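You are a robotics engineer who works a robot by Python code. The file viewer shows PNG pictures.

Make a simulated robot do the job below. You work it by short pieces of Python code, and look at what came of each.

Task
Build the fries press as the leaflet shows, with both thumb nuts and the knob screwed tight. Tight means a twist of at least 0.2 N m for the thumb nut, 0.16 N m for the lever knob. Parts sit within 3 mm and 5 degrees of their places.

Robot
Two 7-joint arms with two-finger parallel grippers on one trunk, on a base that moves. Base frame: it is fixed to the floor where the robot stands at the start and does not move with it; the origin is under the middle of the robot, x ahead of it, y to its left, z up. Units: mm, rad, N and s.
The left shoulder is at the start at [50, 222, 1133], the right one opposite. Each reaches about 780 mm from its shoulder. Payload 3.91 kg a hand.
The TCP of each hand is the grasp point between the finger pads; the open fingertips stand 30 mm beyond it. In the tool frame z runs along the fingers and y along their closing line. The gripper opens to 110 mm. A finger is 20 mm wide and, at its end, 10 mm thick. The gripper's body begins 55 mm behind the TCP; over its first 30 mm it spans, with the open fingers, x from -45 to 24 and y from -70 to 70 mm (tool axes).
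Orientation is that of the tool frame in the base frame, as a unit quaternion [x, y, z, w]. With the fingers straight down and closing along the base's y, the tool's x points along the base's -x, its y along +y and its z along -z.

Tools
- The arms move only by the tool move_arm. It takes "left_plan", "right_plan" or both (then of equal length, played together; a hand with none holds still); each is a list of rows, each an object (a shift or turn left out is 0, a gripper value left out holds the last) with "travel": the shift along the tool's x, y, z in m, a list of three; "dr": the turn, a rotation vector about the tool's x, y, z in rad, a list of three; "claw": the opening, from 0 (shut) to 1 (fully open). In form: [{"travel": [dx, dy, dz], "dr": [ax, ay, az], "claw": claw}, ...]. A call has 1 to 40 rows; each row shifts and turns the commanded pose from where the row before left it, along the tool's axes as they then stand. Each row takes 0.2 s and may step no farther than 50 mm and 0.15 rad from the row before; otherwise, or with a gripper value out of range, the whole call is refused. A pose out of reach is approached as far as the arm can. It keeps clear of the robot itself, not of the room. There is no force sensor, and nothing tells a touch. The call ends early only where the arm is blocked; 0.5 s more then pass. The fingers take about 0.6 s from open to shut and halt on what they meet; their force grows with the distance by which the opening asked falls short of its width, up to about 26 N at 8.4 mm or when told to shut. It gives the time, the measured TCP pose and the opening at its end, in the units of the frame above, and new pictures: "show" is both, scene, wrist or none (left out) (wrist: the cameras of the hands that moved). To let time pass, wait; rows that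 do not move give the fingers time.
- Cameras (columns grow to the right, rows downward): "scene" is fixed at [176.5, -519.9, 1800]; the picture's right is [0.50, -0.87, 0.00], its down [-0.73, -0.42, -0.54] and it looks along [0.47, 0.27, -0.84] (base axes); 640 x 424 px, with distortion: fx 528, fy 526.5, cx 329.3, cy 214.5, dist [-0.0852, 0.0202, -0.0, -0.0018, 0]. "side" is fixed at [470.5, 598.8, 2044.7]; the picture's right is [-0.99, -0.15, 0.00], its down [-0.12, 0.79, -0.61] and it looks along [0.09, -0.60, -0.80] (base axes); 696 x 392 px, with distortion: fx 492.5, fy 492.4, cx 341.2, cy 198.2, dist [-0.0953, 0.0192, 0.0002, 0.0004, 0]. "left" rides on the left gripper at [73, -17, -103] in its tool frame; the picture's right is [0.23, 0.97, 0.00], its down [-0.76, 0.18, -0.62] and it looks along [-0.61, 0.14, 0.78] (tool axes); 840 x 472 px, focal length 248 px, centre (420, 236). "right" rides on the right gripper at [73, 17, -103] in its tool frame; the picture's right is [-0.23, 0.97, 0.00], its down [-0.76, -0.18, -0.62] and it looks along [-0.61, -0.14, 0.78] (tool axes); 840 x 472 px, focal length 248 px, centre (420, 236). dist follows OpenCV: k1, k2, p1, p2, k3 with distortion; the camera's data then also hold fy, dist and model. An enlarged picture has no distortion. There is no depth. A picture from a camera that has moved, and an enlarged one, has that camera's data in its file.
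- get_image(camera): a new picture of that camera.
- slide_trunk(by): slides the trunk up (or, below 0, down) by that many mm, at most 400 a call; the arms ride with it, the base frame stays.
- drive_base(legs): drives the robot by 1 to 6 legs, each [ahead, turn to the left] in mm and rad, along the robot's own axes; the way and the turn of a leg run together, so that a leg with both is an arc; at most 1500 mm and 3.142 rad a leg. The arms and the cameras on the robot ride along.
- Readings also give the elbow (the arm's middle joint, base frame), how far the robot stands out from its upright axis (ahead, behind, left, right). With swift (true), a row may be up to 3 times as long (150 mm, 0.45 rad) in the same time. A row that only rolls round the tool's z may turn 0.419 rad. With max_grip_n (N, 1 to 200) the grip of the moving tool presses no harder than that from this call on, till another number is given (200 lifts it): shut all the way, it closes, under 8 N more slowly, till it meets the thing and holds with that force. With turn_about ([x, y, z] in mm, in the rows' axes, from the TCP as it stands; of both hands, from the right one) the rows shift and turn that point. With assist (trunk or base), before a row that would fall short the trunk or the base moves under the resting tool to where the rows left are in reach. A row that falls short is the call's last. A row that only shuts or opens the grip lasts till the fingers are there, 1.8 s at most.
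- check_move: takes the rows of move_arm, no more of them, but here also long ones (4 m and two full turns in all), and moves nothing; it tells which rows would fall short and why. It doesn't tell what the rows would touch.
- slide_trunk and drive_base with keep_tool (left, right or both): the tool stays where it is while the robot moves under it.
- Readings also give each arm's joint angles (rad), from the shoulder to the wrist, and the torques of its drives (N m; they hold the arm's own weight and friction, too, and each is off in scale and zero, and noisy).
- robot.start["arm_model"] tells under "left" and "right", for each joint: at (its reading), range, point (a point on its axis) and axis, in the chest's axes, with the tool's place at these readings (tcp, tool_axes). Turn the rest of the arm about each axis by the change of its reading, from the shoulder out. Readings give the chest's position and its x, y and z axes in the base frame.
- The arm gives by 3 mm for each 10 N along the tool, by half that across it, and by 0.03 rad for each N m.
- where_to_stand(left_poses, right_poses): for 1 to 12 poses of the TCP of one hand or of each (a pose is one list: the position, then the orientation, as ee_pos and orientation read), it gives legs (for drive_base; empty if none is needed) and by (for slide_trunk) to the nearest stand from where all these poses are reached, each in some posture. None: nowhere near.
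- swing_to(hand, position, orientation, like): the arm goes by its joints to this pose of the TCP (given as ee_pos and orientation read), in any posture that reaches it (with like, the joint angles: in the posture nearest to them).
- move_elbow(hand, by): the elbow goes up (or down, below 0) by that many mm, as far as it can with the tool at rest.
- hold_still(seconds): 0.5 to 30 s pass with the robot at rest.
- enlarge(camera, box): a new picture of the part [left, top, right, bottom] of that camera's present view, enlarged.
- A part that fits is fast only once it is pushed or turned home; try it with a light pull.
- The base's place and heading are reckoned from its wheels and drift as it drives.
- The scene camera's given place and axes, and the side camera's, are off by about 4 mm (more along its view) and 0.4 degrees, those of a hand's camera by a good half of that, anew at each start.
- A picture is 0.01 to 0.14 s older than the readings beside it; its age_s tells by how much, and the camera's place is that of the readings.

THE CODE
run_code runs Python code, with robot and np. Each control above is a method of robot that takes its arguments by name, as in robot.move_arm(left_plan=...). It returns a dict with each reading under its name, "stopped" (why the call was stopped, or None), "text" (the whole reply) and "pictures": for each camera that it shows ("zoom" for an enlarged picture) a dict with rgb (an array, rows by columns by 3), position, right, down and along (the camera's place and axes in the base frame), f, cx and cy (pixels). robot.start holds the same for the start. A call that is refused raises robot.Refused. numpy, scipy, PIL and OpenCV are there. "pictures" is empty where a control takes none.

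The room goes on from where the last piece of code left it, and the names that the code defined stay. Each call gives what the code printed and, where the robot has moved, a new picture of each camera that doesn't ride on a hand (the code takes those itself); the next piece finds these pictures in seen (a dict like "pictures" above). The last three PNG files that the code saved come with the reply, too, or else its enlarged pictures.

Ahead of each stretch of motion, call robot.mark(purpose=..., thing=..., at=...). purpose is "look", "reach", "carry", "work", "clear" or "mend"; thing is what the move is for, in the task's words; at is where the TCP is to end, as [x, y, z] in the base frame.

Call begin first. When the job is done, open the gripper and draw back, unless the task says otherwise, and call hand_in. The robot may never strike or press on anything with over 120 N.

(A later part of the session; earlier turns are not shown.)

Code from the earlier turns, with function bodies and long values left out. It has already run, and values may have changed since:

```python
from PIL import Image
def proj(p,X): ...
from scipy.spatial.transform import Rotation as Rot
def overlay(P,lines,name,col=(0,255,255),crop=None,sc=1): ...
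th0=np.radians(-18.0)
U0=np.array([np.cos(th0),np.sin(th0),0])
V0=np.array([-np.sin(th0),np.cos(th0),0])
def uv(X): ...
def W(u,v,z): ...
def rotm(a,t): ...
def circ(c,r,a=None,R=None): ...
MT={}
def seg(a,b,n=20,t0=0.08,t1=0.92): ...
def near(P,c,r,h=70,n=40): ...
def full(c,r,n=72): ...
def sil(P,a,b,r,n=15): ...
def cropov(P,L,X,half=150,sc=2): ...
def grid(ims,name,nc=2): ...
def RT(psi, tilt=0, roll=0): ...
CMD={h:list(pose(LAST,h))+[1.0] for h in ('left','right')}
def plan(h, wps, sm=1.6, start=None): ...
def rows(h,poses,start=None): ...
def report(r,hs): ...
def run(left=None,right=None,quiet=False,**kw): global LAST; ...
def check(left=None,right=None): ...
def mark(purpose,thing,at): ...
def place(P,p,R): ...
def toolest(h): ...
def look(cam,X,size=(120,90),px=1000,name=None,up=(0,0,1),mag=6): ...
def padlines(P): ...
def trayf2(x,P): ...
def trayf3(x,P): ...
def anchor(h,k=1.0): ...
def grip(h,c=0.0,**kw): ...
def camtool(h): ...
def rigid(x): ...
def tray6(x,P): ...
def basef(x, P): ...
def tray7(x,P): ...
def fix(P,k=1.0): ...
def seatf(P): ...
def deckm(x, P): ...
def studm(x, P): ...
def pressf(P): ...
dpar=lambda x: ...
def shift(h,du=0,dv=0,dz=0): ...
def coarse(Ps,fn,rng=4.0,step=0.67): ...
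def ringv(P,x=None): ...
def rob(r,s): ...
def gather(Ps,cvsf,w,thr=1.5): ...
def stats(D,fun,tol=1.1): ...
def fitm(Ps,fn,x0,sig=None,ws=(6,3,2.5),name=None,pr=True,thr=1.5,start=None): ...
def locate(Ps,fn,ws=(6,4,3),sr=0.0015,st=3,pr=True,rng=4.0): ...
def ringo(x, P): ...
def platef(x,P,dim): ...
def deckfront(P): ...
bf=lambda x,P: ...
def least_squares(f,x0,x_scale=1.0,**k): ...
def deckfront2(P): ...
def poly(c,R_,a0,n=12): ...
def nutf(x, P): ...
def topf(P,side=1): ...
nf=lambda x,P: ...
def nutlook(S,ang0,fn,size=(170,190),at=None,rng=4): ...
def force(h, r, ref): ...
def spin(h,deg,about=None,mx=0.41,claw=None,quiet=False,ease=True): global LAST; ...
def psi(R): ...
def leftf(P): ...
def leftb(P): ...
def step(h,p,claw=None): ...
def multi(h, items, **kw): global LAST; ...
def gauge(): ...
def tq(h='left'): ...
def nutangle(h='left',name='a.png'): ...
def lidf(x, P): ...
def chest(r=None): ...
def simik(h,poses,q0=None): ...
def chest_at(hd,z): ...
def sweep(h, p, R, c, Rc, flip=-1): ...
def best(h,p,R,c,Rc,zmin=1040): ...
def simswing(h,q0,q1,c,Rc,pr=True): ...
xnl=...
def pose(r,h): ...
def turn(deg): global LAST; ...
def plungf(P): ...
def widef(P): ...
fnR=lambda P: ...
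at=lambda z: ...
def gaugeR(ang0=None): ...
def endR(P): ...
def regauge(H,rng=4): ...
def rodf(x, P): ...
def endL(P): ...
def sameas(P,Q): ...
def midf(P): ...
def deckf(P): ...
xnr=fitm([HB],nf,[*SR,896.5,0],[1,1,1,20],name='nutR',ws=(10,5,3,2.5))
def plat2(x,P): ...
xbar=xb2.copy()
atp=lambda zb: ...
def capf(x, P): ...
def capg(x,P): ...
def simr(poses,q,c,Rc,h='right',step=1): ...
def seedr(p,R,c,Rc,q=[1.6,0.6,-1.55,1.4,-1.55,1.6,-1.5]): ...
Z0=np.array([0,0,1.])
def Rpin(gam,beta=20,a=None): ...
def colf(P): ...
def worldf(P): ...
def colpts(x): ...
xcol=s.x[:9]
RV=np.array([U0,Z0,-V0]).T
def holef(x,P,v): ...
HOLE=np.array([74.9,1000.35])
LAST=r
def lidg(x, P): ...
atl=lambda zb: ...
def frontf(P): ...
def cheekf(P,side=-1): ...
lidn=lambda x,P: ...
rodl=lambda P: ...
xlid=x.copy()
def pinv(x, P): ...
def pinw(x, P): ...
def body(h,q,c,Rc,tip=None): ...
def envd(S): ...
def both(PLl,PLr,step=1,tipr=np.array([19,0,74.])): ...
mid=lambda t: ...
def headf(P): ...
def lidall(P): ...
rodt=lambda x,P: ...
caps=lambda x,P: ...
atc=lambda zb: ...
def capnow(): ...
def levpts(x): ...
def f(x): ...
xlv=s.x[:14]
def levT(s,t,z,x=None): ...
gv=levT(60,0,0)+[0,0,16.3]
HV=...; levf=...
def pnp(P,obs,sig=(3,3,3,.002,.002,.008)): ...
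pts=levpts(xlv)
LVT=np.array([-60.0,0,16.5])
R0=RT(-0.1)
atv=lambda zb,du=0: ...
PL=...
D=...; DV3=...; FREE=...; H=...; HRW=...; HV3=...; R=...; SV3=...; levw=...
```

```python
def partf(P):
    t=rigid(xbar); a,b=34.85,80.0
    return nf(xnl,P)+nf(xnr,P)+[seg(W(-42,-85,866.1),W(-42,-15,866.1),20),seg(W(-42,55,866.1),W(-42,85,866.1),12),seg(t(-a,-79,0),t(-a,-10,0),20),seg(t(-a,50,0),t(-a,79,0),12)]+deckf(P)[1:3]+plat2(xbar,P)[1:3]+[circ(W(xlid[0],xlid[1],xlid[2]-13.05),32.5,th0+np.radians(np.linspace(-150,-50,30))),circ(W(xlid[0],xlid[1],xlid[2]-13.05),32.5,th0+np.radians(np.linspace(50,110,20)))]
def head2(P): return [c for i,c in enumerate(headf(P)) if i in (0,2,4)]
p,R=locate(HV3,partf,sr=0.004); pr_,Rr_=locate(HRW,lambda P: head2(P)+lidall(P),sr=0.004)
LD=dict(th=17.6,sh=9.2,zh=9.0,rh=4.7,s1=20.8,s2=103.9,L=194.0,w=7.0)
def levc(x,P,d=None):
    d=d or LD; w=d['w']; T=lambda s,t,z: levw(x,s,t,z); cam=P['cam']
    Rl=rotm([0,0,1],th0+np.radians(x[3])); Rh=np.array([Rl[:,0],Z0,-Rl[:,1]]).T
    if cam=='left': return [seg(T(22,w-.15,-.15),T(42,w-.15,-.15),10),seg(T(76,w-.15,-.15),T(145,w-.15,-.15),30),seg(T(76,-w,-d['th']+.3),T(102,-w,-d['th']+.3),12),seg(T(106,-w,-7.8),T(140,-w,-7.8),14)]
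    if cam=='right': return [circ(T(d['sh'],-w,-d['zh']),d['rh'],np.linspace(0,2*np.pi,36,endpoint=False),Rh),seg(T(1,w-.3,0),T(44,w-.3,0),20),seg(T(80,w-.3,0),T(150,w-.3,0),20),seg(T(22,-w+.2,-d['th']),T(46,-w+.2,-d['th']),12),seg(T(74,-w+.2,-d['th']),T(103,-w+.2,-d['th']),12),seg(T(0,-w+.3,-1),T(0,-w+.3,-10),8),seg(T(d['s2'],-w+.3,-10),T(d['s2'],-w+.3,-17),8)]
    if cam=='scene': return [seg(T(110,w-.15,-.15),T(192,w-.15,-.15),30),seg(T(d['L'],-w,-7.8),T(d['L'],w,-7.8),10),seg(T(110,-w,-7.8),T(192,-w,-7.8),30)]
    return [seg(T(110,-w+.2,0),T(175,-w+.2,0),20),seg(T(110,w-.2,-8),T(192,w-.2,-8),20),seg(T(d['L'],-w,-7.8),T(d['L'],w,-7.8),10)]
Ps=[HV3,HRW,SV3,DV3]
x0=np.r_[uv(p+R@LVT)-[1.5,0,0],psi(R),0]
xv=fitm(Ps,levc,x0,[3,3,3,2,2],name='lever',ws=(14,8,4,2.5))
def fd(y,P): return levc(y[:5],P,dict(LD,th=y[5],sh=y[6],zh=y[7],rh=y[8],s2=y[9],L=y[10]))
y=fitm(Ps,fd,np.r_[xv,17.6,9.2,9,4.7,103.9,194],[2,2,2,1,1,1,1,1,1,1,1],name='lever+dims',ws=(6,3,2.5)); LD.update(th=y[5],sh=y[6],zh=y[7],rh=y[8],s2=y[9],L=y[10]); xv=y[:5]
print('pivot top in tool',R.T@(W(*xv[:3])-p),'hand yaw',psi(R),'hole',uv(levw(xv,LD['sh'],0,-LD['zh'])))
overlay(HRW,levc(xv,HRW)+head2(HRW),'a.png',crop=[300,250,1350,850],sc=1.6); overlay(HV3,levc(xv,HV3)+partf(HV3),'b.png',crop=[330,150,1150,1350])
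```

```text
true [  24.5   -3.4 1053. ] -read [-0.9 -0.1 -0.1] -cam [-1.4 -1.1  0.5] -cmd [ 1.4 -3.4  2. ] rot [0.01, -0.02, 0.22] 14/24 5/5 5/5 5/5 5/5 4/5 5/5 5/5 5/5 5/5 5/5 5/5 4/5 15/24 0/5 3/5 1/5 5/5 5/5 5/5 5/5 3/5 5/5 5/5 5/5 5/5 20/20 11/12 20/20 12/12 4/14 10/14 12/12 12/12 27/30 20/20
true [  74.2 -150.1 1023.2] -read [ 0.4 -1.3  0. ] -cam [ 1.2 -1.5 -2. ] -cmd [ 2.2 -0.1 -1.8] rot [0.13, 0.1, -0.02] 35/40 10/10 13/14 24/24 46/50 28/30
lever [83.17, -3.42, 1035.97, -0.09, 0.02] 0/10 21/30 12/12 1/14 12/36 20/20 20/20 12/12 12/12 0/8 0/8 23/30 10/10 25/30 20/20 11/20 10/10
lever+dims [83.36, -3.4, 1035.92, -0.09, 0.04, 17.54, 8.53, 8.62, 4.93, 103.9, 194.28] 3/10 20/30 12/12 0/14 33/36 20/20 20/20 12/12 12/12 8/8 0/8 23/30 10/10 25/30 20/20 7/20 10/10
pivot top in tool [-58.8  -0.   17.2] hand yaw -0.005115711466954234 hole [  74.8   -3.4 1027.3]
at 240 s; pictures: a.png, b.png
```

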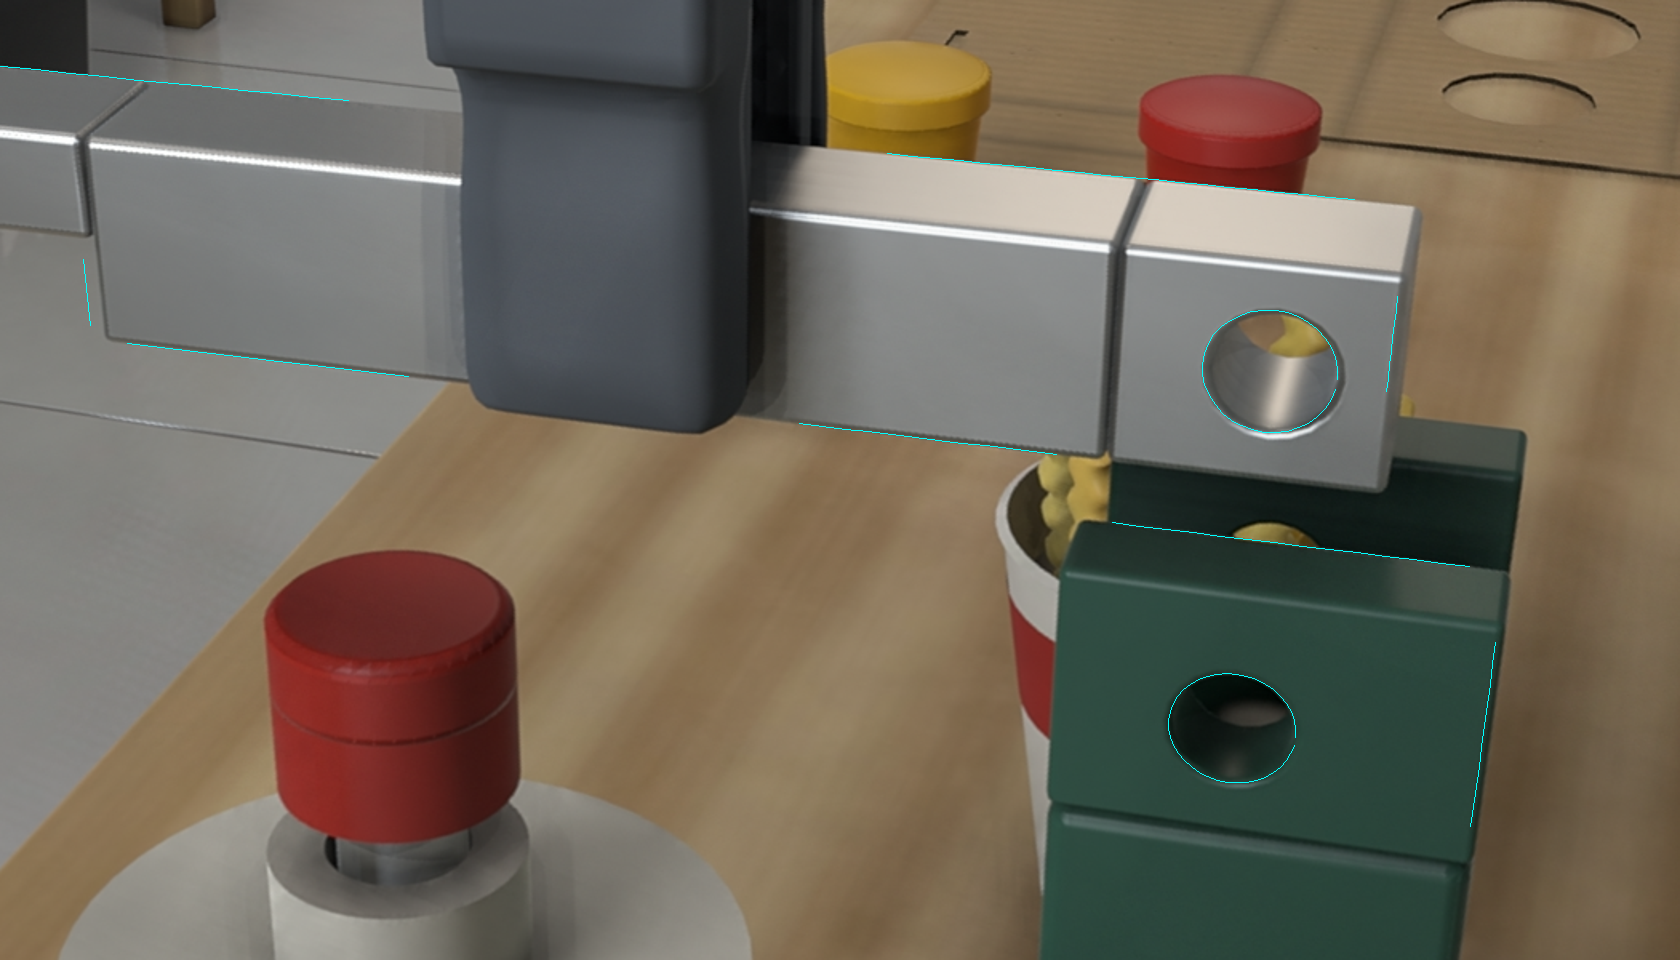

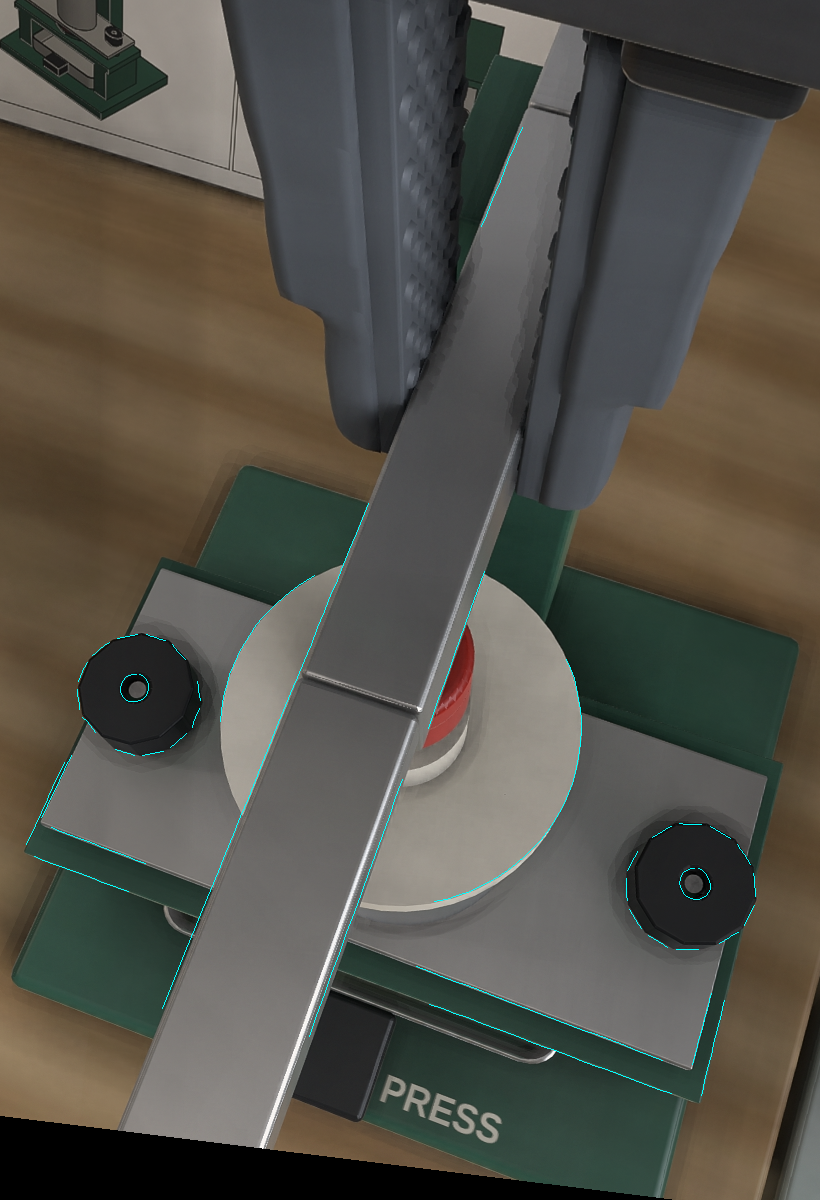

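```python
LVT=R.T@(W(*xv[:3])-p); R0=CMD['left'][1]
CMD['left'][0]=W(*xv[:3])-R0@LVT
atv=lambda zb,du=0,dv=0: W(HOLE[0]+LD['sh']-0.2+du,-0.13+dv,zb+LD['th'])-R0@LVT
run(left=plan('left',[(atv(1014.8),None,None,4)],sm=1.0))
def levnow(name='a.png'):
    H=look('left',W(10,0,990),(230,230),1500); p,R=locate(H,partf,sr=0.004)
    H2=look('right',W(30,0,1000),(200,160),1500); locate(H2,lambda P: head2(P)+lidall(P),sr=0.004,pr=False)
    S=look('scene',W(0,0,1010),(230,230),1200); D=look('side',W(0,0,1010),(230,230),1200)
    x0=np.r_[uv(p+R@LVT),psi(R)-0.09,0]; print('by the hand',np.round(x0,2).tolist())
    def fn(x,P):
        L=levc(x,P)
        return L if P['cam']!='right' or x[2]>1026 else [L[2],L[3],L[4]]
    x=fitm([H,H2,S,D],fn,x0,[1,1,1,1,1],name='lever',ws=(6,4,2.5)); print('hole',uv(levw(x,LD['sh'],0,-LD['zh'])),'stud',uv(levw(x,184.3,0,0)))
    overlay(H2,fn(x,H2)+head2(H2),name,crop=[300,300,1350,900],sc=1.5); return x,H,H2,S,D
xv,*PP=levnow()
```

```text
left t 241.3 at [  24.2    1.  1049.4] err [-0.2  1.  -0.1] rot [-0.11, 0.02, -0.12] gap 13.4 q [1.78, -0.16, -1.49, 1.15, 1.74, -1.7, 1.31] elb [ -65.  275. 1201.] tq7 -0.11
  base [224.1, -210.6, -0.294] chest [223.5, -209.1, 1134.9] stopped None
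true [  23.9    0.7 1049.7] -read [-0.2 -0.2  0.3] -cam [-1.7 -0.5 -0.3] -cmd [-0.5  0.8  0.2] rot [0.04, -0.03, 0.16] 15/24 5/5 5/5 5/5 5/5 4/5 5/5 5/5 5/5 5/5 5/5 4/5 4/5 16/24 1/5 2/5 3/5 5/5 5/5 5/5 4/5 3/5 5/5 5/5 5/5 5/5 20/20 12/12 20/20 12/12 6/14 12/14 12/12 12/12 26/30 20/20
by the hand [82.79, 0.65, 1032.56, -0.15, 0.0]
lever [82.99, 0.63, 1032.38, -0.13, 0.14] 4/10 21/30 12/12 2/14 30/36 20/20 19/20 11/12 12/12 8/8 0/8 18/30 0/10 28/30 16/20 17/20 0/10
hole [  74.4    0.7 1023.8] stud [-101.3    1.1 1032.8]
at 241 s; pictures: scene, side, a.png
```

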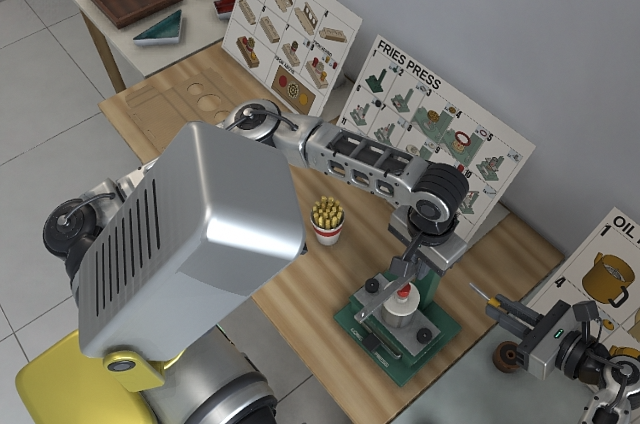

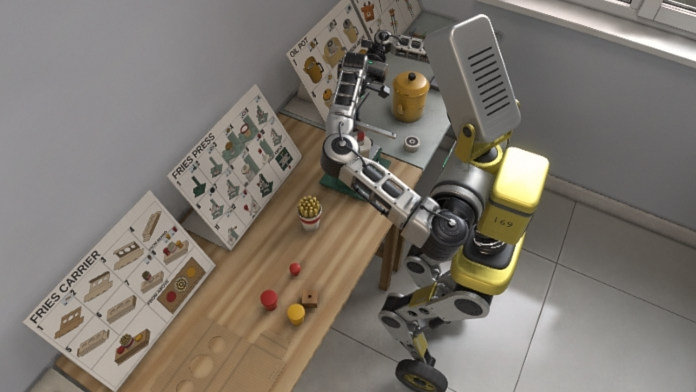

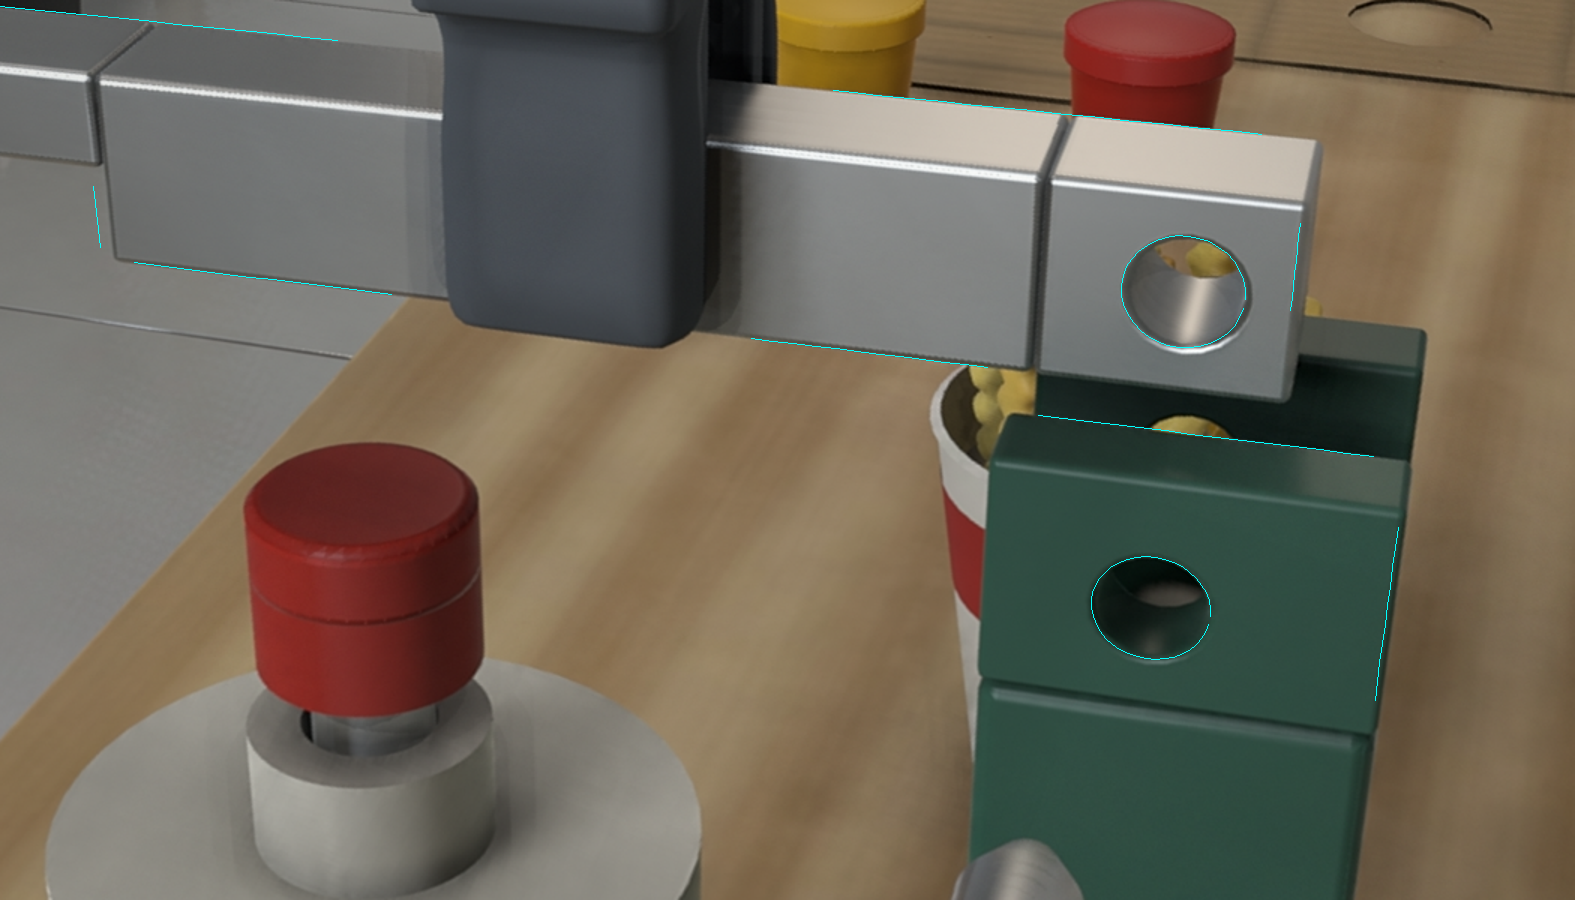

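```python
run(left=plan('left',[(atv(1013.5,0,-0.6),None,None,2),(atv(1008,0,-0.6),None,None,4)],sm=1.1)); f=force('left',LAST,FREE); print(f)
H2=look('right',W(30,0,1000),(200,160),1500); locate(H2,lambda P: head2(P)+lidall(P),sr=0.004,pr=False)
xq=fitm([H2],lambda x,P: levc(x,P)[1:5],xv+[0,-0.6,-6.8,0,0],[.01,.01,3,.01,2],name='lever',ws=(14,8,4,2.5))
if f[2]<5 and xq[2]<1027.2 and abs(xq[4])<0.6:
    run(left=plan('left',[(atv(994,0.2,-0.6),None,None,6),(atv(991.0,0.2,-0.6),None,None,3)],sm=1.2)); print(force('left',LAST,FREE))
    xv,*PP=levnow()
```

```text
left t 242.5 at [  24.4    1.1 1041.1] err [ 0.   1.8 -1.6] rot [-0.11, 0.02, -0.12] gap 13.4 q [1.77, -0.15, -1.49, 1.17, 1.74, -1.69, 1.32] elb [ -62.  274. 1193.] tq7 -0.06
  base [224.1, -210.6, -0.294] chest [223.5, -209.1, 1134.9] stopped None
[-0.3  0.2  0. ]
lever [82.99, 0.03, 1025.49, -0.13, -0.07] 20/20 19/20 11/12 12/12
left t 243.7 at [  23.7    1.4 1025.7] err [-0.9  2.1  0. ] rot [-0.11, 0.02, -0.12] gap 13.4 q [1.74, -0.15, -1.51, 1.18, 1.71, -1.66, 1.32] elb [ -64.  276. 1184.] tq7 -0.04
  base [224.1, -210.6, -0.294] chest [223.3, -208.9, 1134.9] stopped None
[-0.1 -0.2  1.3]
true [  24.3    0.7 1026.1] -read [ 0.6 -0.8  0.4] -cam [-1.4 -1.3 -0.4] -cmd [-0.3  1.3  0.4] rot [0.02, -0.01, 0.2] 14/24 5/5 5/5 5/5 5/5 5/5 5/5 5/5 5/5 5/5 5/5 5/5 5/5 17/24 3/5 3/5 2/5 5/5 5/5 5/5 5/5 3/5 5/5 5/5 5/5 5/5 19/20 12/12 20/20 9/12 4/14 14/14 12/12 12/12 27/30 20/20
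by the hand [83.18, 0.62, 1008.95, -0.11, 0.0]
lever [83.45, 0.36, 1009.43, -0.29, -0.26] 0/10 19/30 12/12 0/14 19/20 10/12 6/12 27/30 10/10 26/30 20/20 10/20 10/10
hole [  75.     0.4 1000.8] stud [-100.8    1.3 1008.6]
at 244 s; pictures: scene, side, a.png
```

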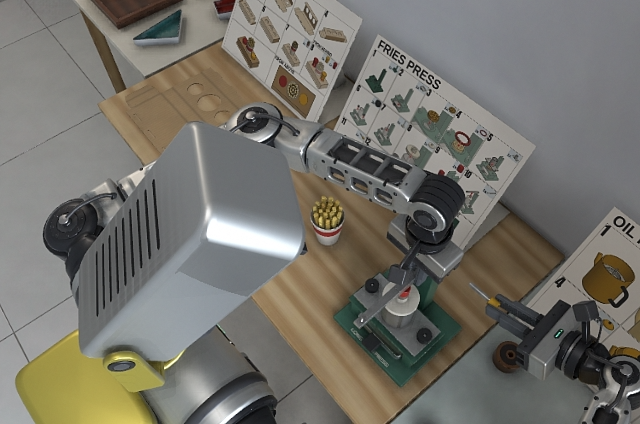

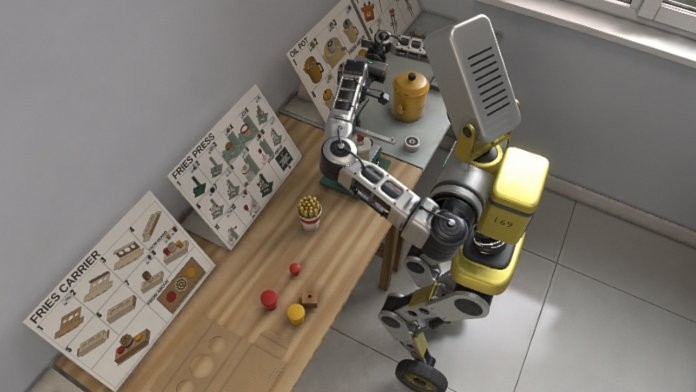

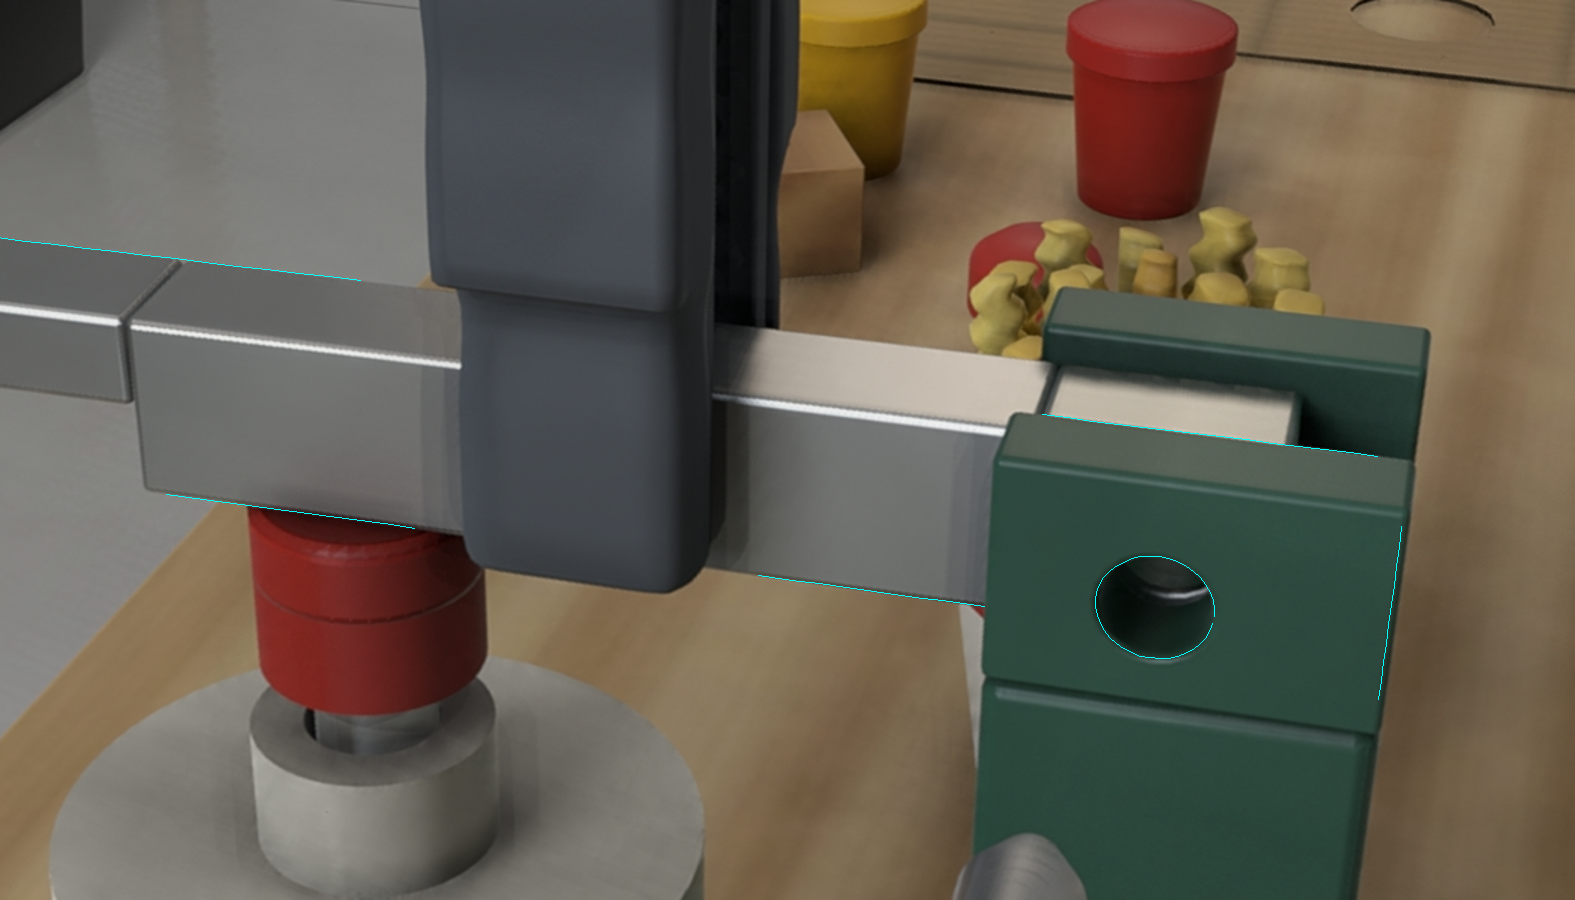

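```python
HVL,HRW=PP[0],PP[1]
pr_,Rr_=HRW['tool']; tip0=pr_+Rr_@(np.array([0,0,24.])+np.array([np.sin(np.radians(20)),0,np.cos(np.radians(20))])*53)
print(uv(tip0))
def pinax(x): # u,v,z of the head's underside, slope du/dv and dz/dv in degrees
    a=V0+U0*np.tan(np.radians(x[3]))+Z0*np.tan(np.radians(x[4])); return W(*x[:3]),a/np.linalg.norm(a)
def ring(c,a,r,n=36,P=None,half=None,face=1):
    e1=np.cross(a,Z0); e1/=np.linalg.norm(e1); e2=np.cross(e1,a)
    if half is None: t=np.linspace(0,2*np.pi,n,endpoint=False)
    else: d=P['position']-c; t=np.arctan2(d@e2,d@e1)+(0 if face>0 else np.pi)+np.radians(np.linspace(-half,half,n))
    return c+r*(np.cos(t)[:,None]*e1+np.sin(t)[:,None]*e2)
def pinc(x,P,s0=None,s1=33):
    c,a=pinax(x); s0=(13 if P['cam']=='right' else 9) if s0 is None else s0
    return sil(P,c+a*s0,c+a*s1,4.0,16)+([ring(c-a*0.3,a,7.8,16,P,50)] if P['cam']!='left' else [])
c_=tip0-V0*41; xp0=np.r_[uv(c_),0,0]
HPr=look('right',c_+V0*15,(70,70),900); sameas(HPr,HRW)
HPl=look('left',c_+V0*20,(80,80),900); sameas(HPl,HVL)
HPs=look('scene',c_+V0*15,(80,80),900)
xpn=fitm([HPr,HPl,HPs],pinc,xp0,[2,2,2,3,3],name='pin',ws=(20,10,5,3))
c,a=pinax(xpn)
grid([cropov(P,pinc(xpn,P)+[(c+a*41)[None]],c_+V0*(20 if P['cam']=='left' else 15),450,0.7) for P in (HPr,HPl,HPs)],'a.png',3)
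print('in tool',Rr_.T@(c-pr_),np.round(Rr_.T@a,4).tolist(),np.degrees(np.arctan2((Rr_.T@a)[0],(Rr_.T@a)[2])))
```

```text
[  73.6  -74.6 1015.1]
pin [73.86, -115.36, 1015.94, -1.05, -0.58] 16/16 16/16 14/16 0/16 3/16 16/16 16/16 16/16
in tool [ 5.   0.  35.2] [0.332, -0.0119, 0.9432] 19.38918337285072
at 244 s; pictures: a.png
```

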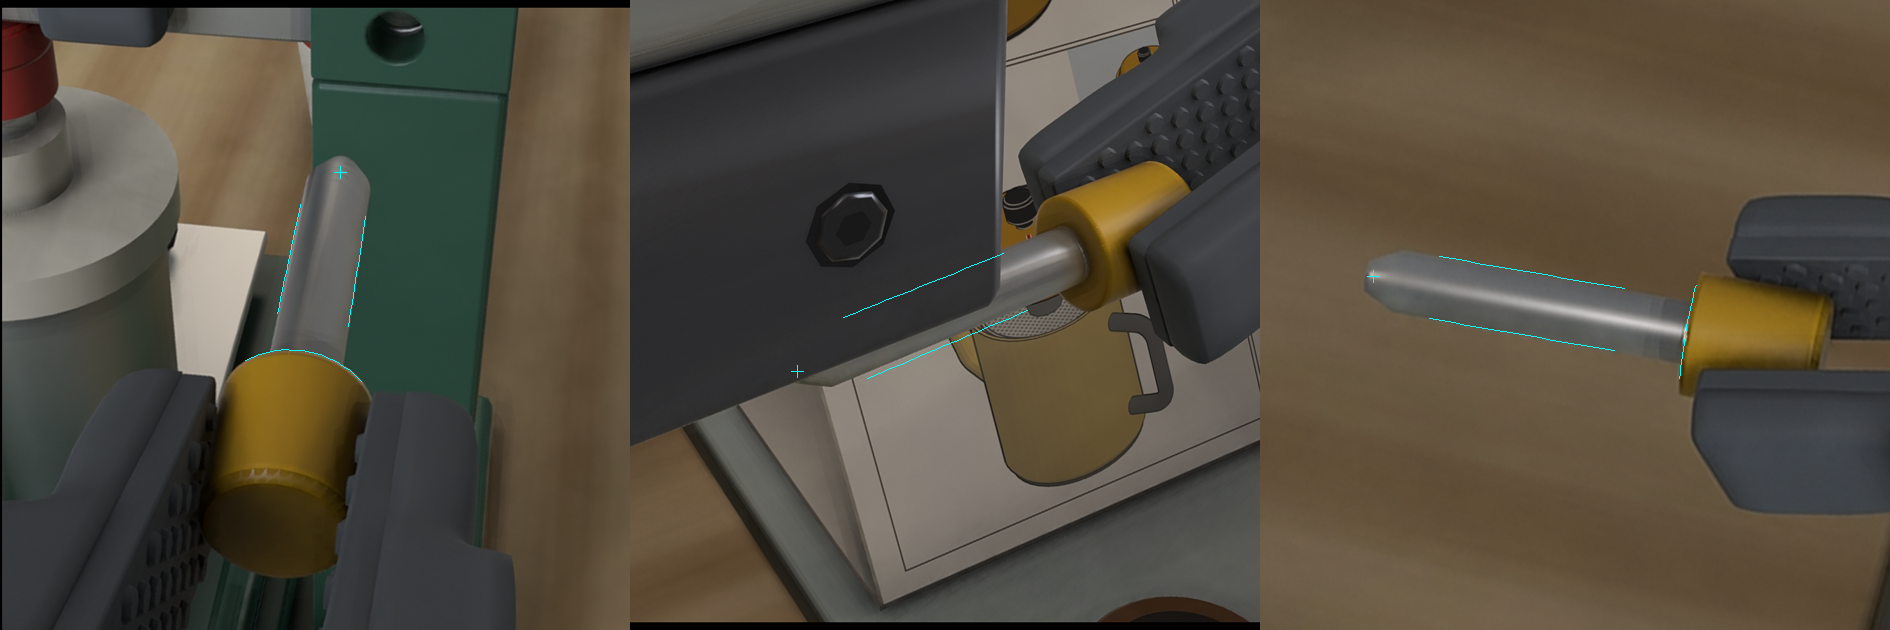

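```python
PC=Rr_.T@(c-pr_); PA=Rr_.T@a; PA[1]*=0.6; PA/=np.linalg.norm(PA)
# command frame of the right hand: put it on the true pose, then turn the pin onto +v
at_=Rr_@PA; dR=Rot.from_rotvec(np.cross(at_,V0)).as_matrix(); print(np.degrees(Rot.from_matrix(dR).as_rotvec()))
CMD['right'][0]=pr_.copy(); RI=dR@CMD['right'][1]; RIt=dR@Rr_
FACE=xcol[2]-xcol[3]
atn=lambda gap,du=0,dz=0: W(HOLE[0]+du,FACE-gap,HOLE[1]+dz)-RIt@PC     # gap: head's underside to the column's face
mark('clear','lever',shift('left',0,0,40))
run(left=[(shift('left',0,0,-0.7),CMD['left'][1],0.0),(shift('left',0,0,-0.7),CMD['left'][1],0.25)])
KN=np.array([6.3,411.9,834.0]); RK=RT(35)
PLl=plan('left',[(shift('left',0,0,36),None,None,22),(W(15,110,1060),RT(8),None,40),(W(8,370,965),RT(30),0.42,48),(W(KN[0],KN[1],915),RK,None,38),(W(KN[0],KN[1],884),RK,None,22)],sm=1.6)
hold=[tuple(CMD['right'])]*4
PR=hold+plan('right',[(atn(60),RI,None,14),(atn(46.5),RI,None,8)],sm=1.6)
both(PLl,PR,step=2)
if check(left=PLl,right=PR):
    mark('carry','pin',atn(0.5)); run(left=PLl,right=PR); FREE=LAST
    H=look('right',W(60,-30,995),(130,110),1400); HP1=H
    overlay(H,headf(H)+lidall(H),'a.png')
    H=look('left',W(KN[0],KN[1],825),(130,110),1300); HK1=H; overlay(H,[full(W(*KN),15)]+padlines(H),'b.png')
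```

```text
[ 0.6 -0.2 -0.8]
left t 244.4 at [  24.8    2.2 1023.7] err [ 0.2  2.8 -1.3] rot [-0.11, 0.02, -0.12] gap 27.3 q [1.74, -0.15, -1.51, 1.18, 1.71, -1.66, 1.32] elb [ -63.  275. 1186.] tq7 -0.07
  base [224.1, -210.6, -0.294] chest [223.4, -209.0, 1134.9] stopped None
0 L [  25.   -1. 1032.] [1.8, -0.2, -1.5, 1.2, 1.7, -1.7, 1.3] 0 ('barrel', -2) R [  74. -150. 1023.] [1.0, 1.1, -1.0, 1.4, -0.6, 1.4, -1.4] 0 ('pot', 48) gap 59
2 L [  23.   22. 1060.] [1.8, -0.1, -1.5, 1.2, 1.8, -1.7, 1.4] 0 ('col', 25) R [  74. -150. 1023.] [1.0, 1.1, -1.0, 1.4, -0.6, 1.4, -1.4] 0 ('pot', 48) gap 82
4 L [  16.  101. 1058.] [1.8, 0.2, -1.5, 1.5, 1.8, -1.7, 1.5] 0 ('barrel', 59) R [  74. -147. 1022.] [1.0, 1.1, -1.0, 1.4, -0.6, 1.4, -1.4] 0 ('col', 48) gap 145
6 L [  13.  189. 1031.] [1.7, 0.5, -1.5, 1.8, 1.7, -1.7, 1.5] 0 ('fries', 69) R [  74. -126. 1013.] [1.0, 1.1, -1.0, 1.4, -0.6, 1.3, -1.4] 0 ('col', 26) gap 190
8 L [ 10. 278. 999.] [1.7, 0.8, -1.5, 1.9, 1.7, -1.7, 1.5] 0 ('fries', 35) R [  75. -106. 1007.] [1.0, 1.1, -1.0, 1.5, -0.6, 1.3, -1.4] 0 ('col', 7) gap 247
10 L [  8. 364. 963.] [1.6, 1.0, -1.6, 1.9, 1.6, -1.6, 1.4] 0 ('fries', 57) R [  75.  -98. 1007.] [1.0, 1.1, -1.0, 1.5, -0.7, 1.2, -1.4] 0 ('col', -1) gap 318
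12 L [  6. 409. 911.] [1.5, 1.1, -1.6, 1.9, 1.5, -1.5, 1.4] 0 ('fries', 77) R [  75.  -98. 1007.] [1.0, 1.1, -1.0, 1.5, -0.7, 1.2, -1.4] 0 ('col', -1) gap 328
14 L [  6. 412. 884.] [1.5, 1.1, -1.6, 1.9, 1.5, -1.4, 1.4] 0 ('fries', 67) R [  75.  -98. 1007.] [1.0, 1.1, -1.0, 1.5, -0.7, 1.2, -1.4] 0 ('col', -1) gap 328
15 rows: every row is in reach
left t 247.9 at [  7.1 413.4 880.9] err [ 0.8  1.5 -3.1] rot [-0.1, -0.13, -0.37] gap 45.5 q [1.41, 1.13, -1.61, 1.9, 1.44, -1.41, 1.38] elb [-210.  597. 1115.] tq7 -0.08
right t 247.9 at [  73.8  -98.7 1008.5] err [-0.9 -0.6  1.2] rot [0.12, -0.02, 0.13] gap 14.7 q [0.99, 1.06, -0.98, 1.49, -0.65, 1.24, -1.4] elb [-205. -359. 1060.] tq7 -0.07
  base [224.1, -210.6, -0.294] chest [224.4, -209.8, 1141.4] stopped None
at 248 s; pictures: scene, side, a.png, b.png
```

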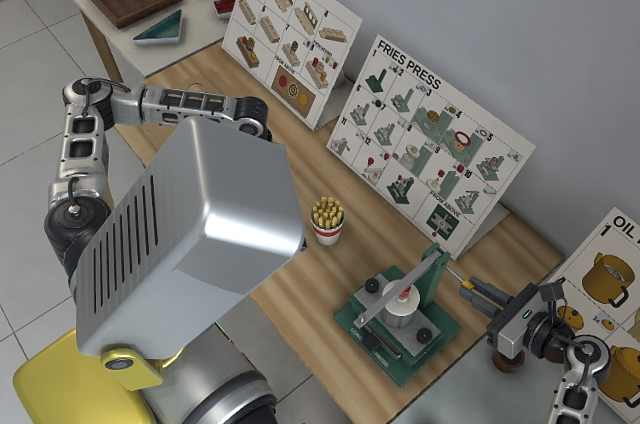

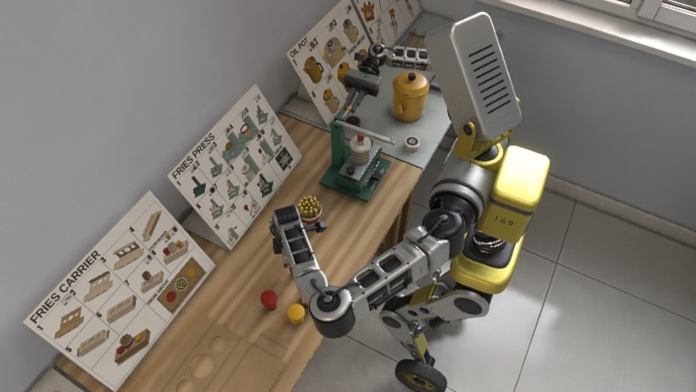

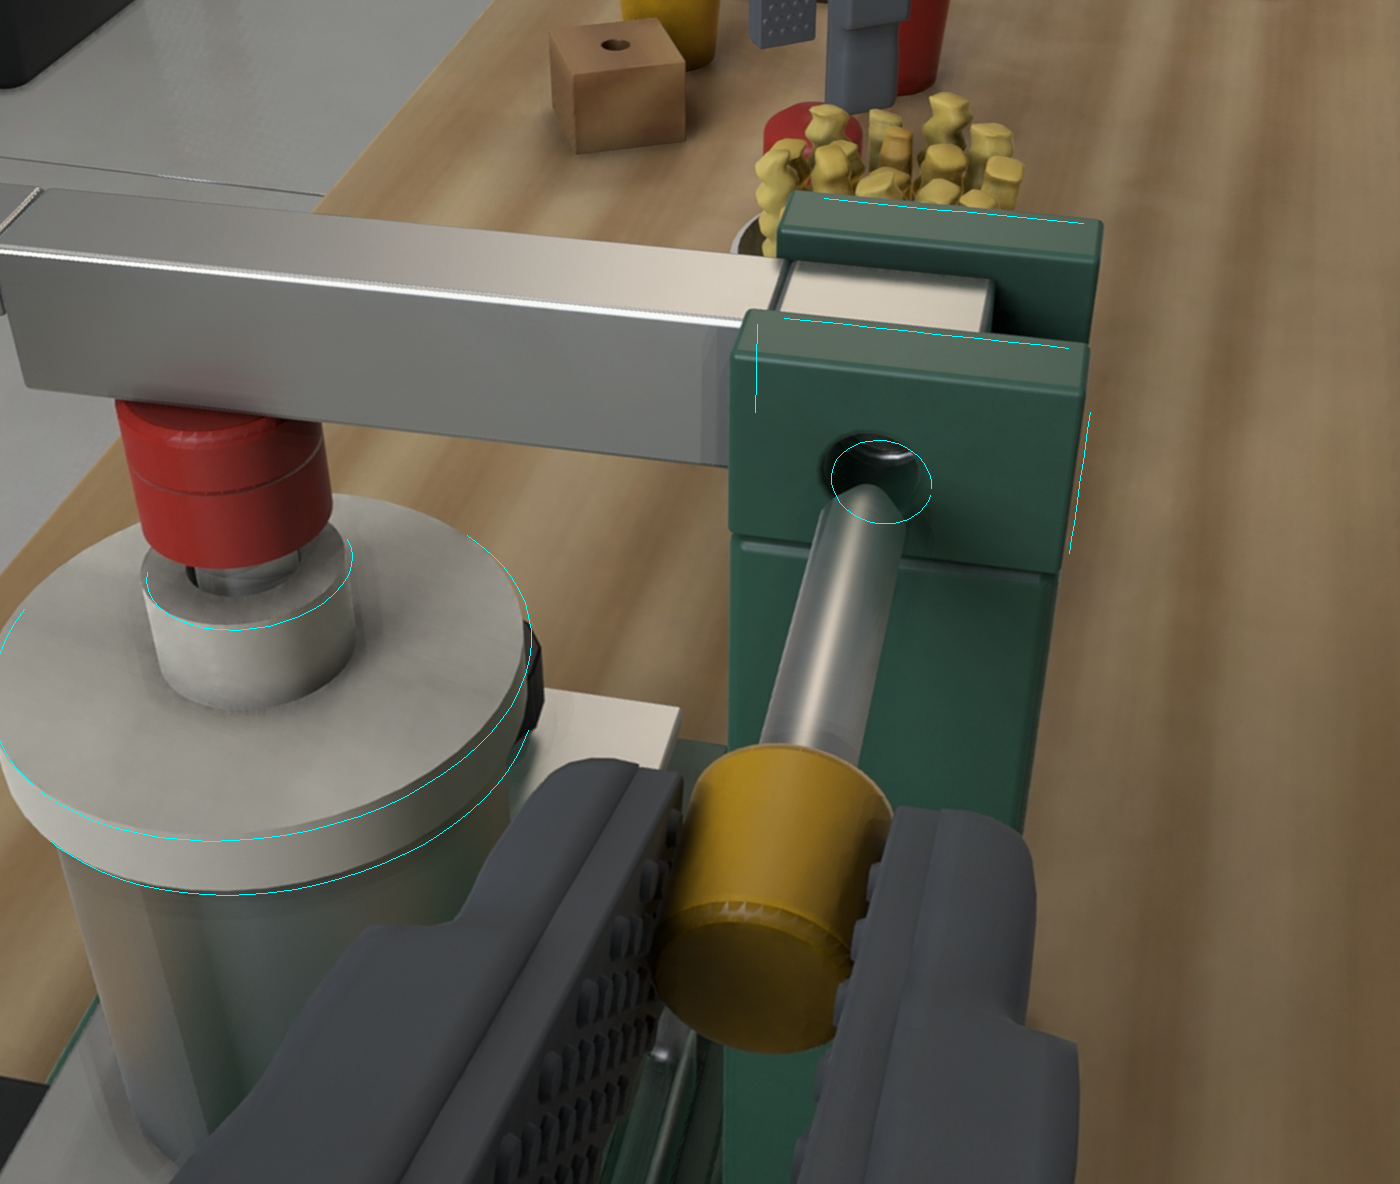

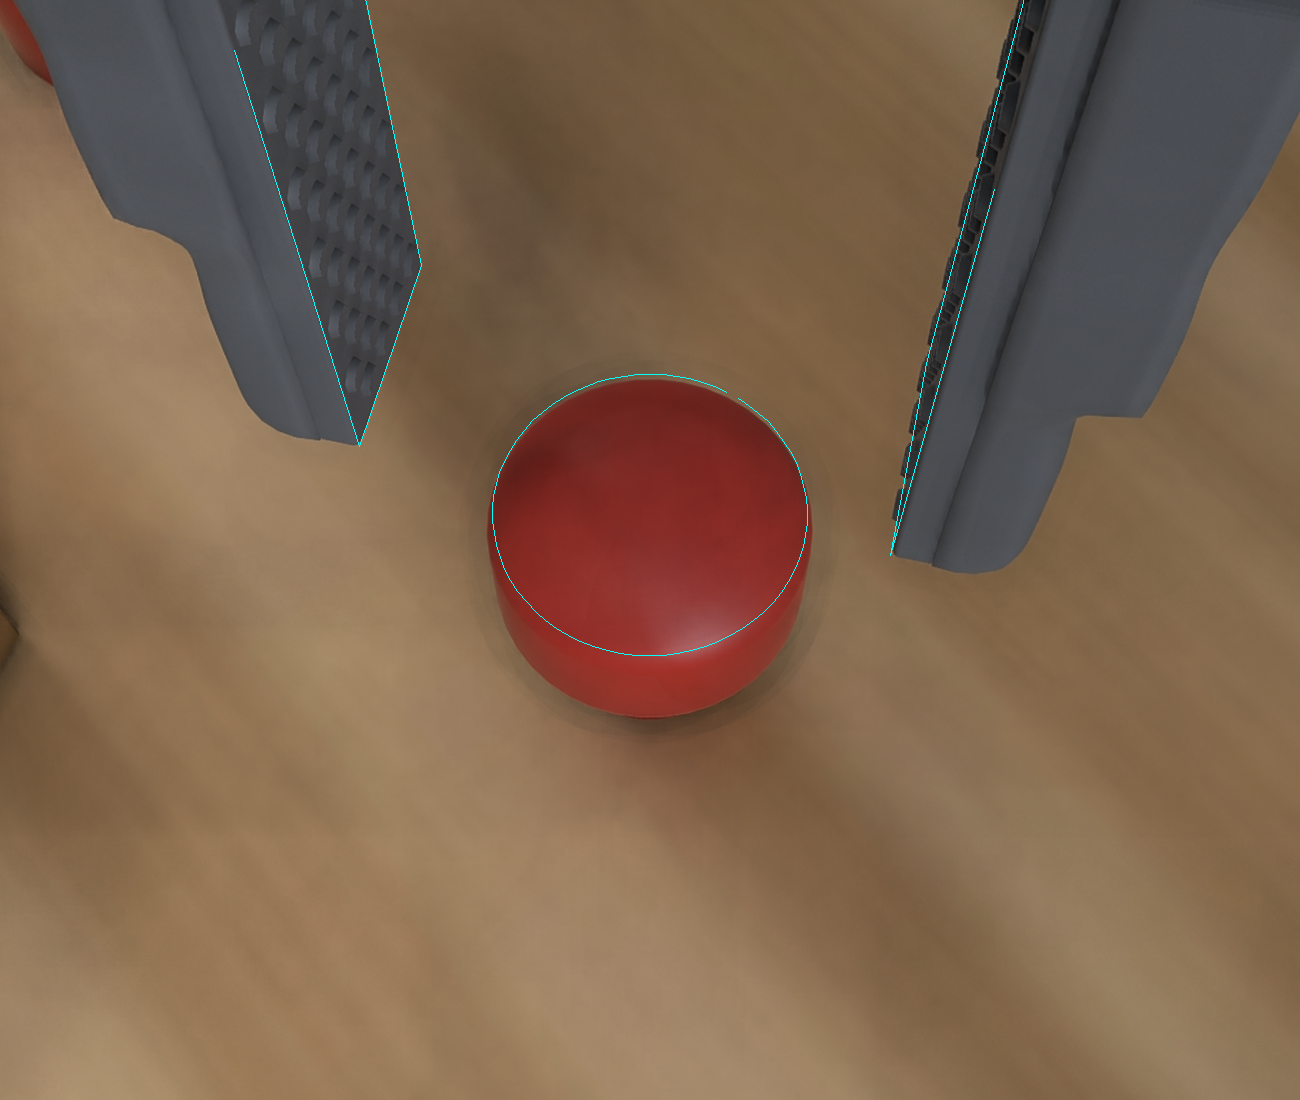

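```python
def head3(P):
    u0,u1,vc,a,b,zt,uh,zh,zf=xcol
    return [circ(W(HOLE[0],FACE,HOLE[1]),4.8,np.radians(np.linspace(-20,200,30)),RV),seg(W(u0,vc+a,zt),W(u1,vc+a,zt),14),seg(W(u1,vc-a,zf+1),W(u1,vc-a,zt),10),seg(W(u0,vc-b,zt),W(u1,vc-b,zt),14),seg(W(u0,vc-a,zf+1),W(u0,vc-a,zt-2),10)]
pr_,Rr_=locate(HP1,lambda P: head3(P)+lidall(P)[:1]+[near(P,W(xlid[0],xlid[1],xlid[2]-13.05),32.5,60,30),near(P,W(xlid[0],xlid[1],xlid[2]-21.65),32.5,50,30)],sr=0.004)
c0=pr_+Rr_@PC; a0=Rr_@PA; print('pin by the hand',uv(c0),'slopes',np.degrees([a0@U0,a0[2]]))
S=look('scene',W(75,-25,1000),(110,110),1100); D=look('side',W(75,-25,1000),(110,110),1100)
pf=lambda x,P: pinc(x,P) if P['cam']!='side' else pinc(x,P,6,22)
xpn=fitm([HP1,S,D],pf,np.r_[uv(c0),np.degrees([a0@U0,a0[2]])],[1,1,1,1,1],name='pin',ws=(8,5,3))
c,a=pinax(xpn); print('tip',uv(c+a*41.5),'hole',HOLE)
S2=look('scene',W(0,0,1010),(230,230),1200); D2=look('side',W(0,0,1010),(230,230),1200)
def levfix(x,P):
    w=7.0; T=lambda s,t,z: levw(x,s,t,z); L=levc(x,P)
    if P['cam']=='scene': return L+[seg(T(25,w-.15,-.15),T(102,w-.15,-.15),30),seg(T(25,-w,-17.3),T(102,-w,-17.3),30)]
    if P['cam']=='side': return L+[seg(T(25,-w+.2,0),T(102,-w+.2,0),30),seg(T(25,w-.2,-17.5),T(102,w-.2,-17.5),30)]
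    return [seg(T(25,w-.3,0),T(100,w-.3,0),30),seg(T(27,-w+.2,-LD['th']),T(70,-w+.2,-LD['th']),20),seg(T(0,-1,0),T(0,6,0),8)]
xv=fitm([HP1,S2,D2],levfix,xv,[1,1,1,1,1],name='lever',ws=(6,4,2.5)); print('hole',uv(levw(xv,LD['sh'],0,-LD['zh'])),'stud',uv(levw(xv,184.3,0,0)))
grid([cropov(S,pf(xpn,S)+holef([*HOLE,4.8],S,FACE),W(75,-25,1000),450,1),cropov(D,pf(xpn,D)+holef([*HOLE,4.8],D,16.5),W(75,-25,1000),450,1)],'a.png')
overlay(HP1,pf(xpn,HP1)+head3(HP1)+levfix(xv,HP1),'b.png',crop=[550,150,1150,900],sc=1.5)
```

```text
true [  75.   -98.7 1007.8] -read [ 1.2 -0.  -0.7] -cam [-0.2 -0.9 -0.7] -cmd [ 0.4 -0.6  0.5] rot [0.03, 0.1, 0.11] 22/30 14/14 10/10 14/14 10/10 19/24 19/30 28/30
pin by the hand [  75.4  -63.8 1000.9] slopes [0.1 0.1]
pin [75.35, -64.0, 1001.03, -0.06, -0.27] 16/16 16/16 12/16 16/16 16/16 7/16 0/16 7/16 4/16
tip [  75.3  -22.5 1000.8] hole [  74.9 1000.4]
lever [83.77, 0.89, 1009.15, -0.1, -0.22] 26/30 20/20 5/8 29/30 10/10 27/30 29/30 30/30 20/20 19/20 10/10 30/30 25/30
hole [  75.3    0.9 1000.5] stud [-100.5    1.2 1008.4]
at 248 s; pictures: a.png, b.png
```

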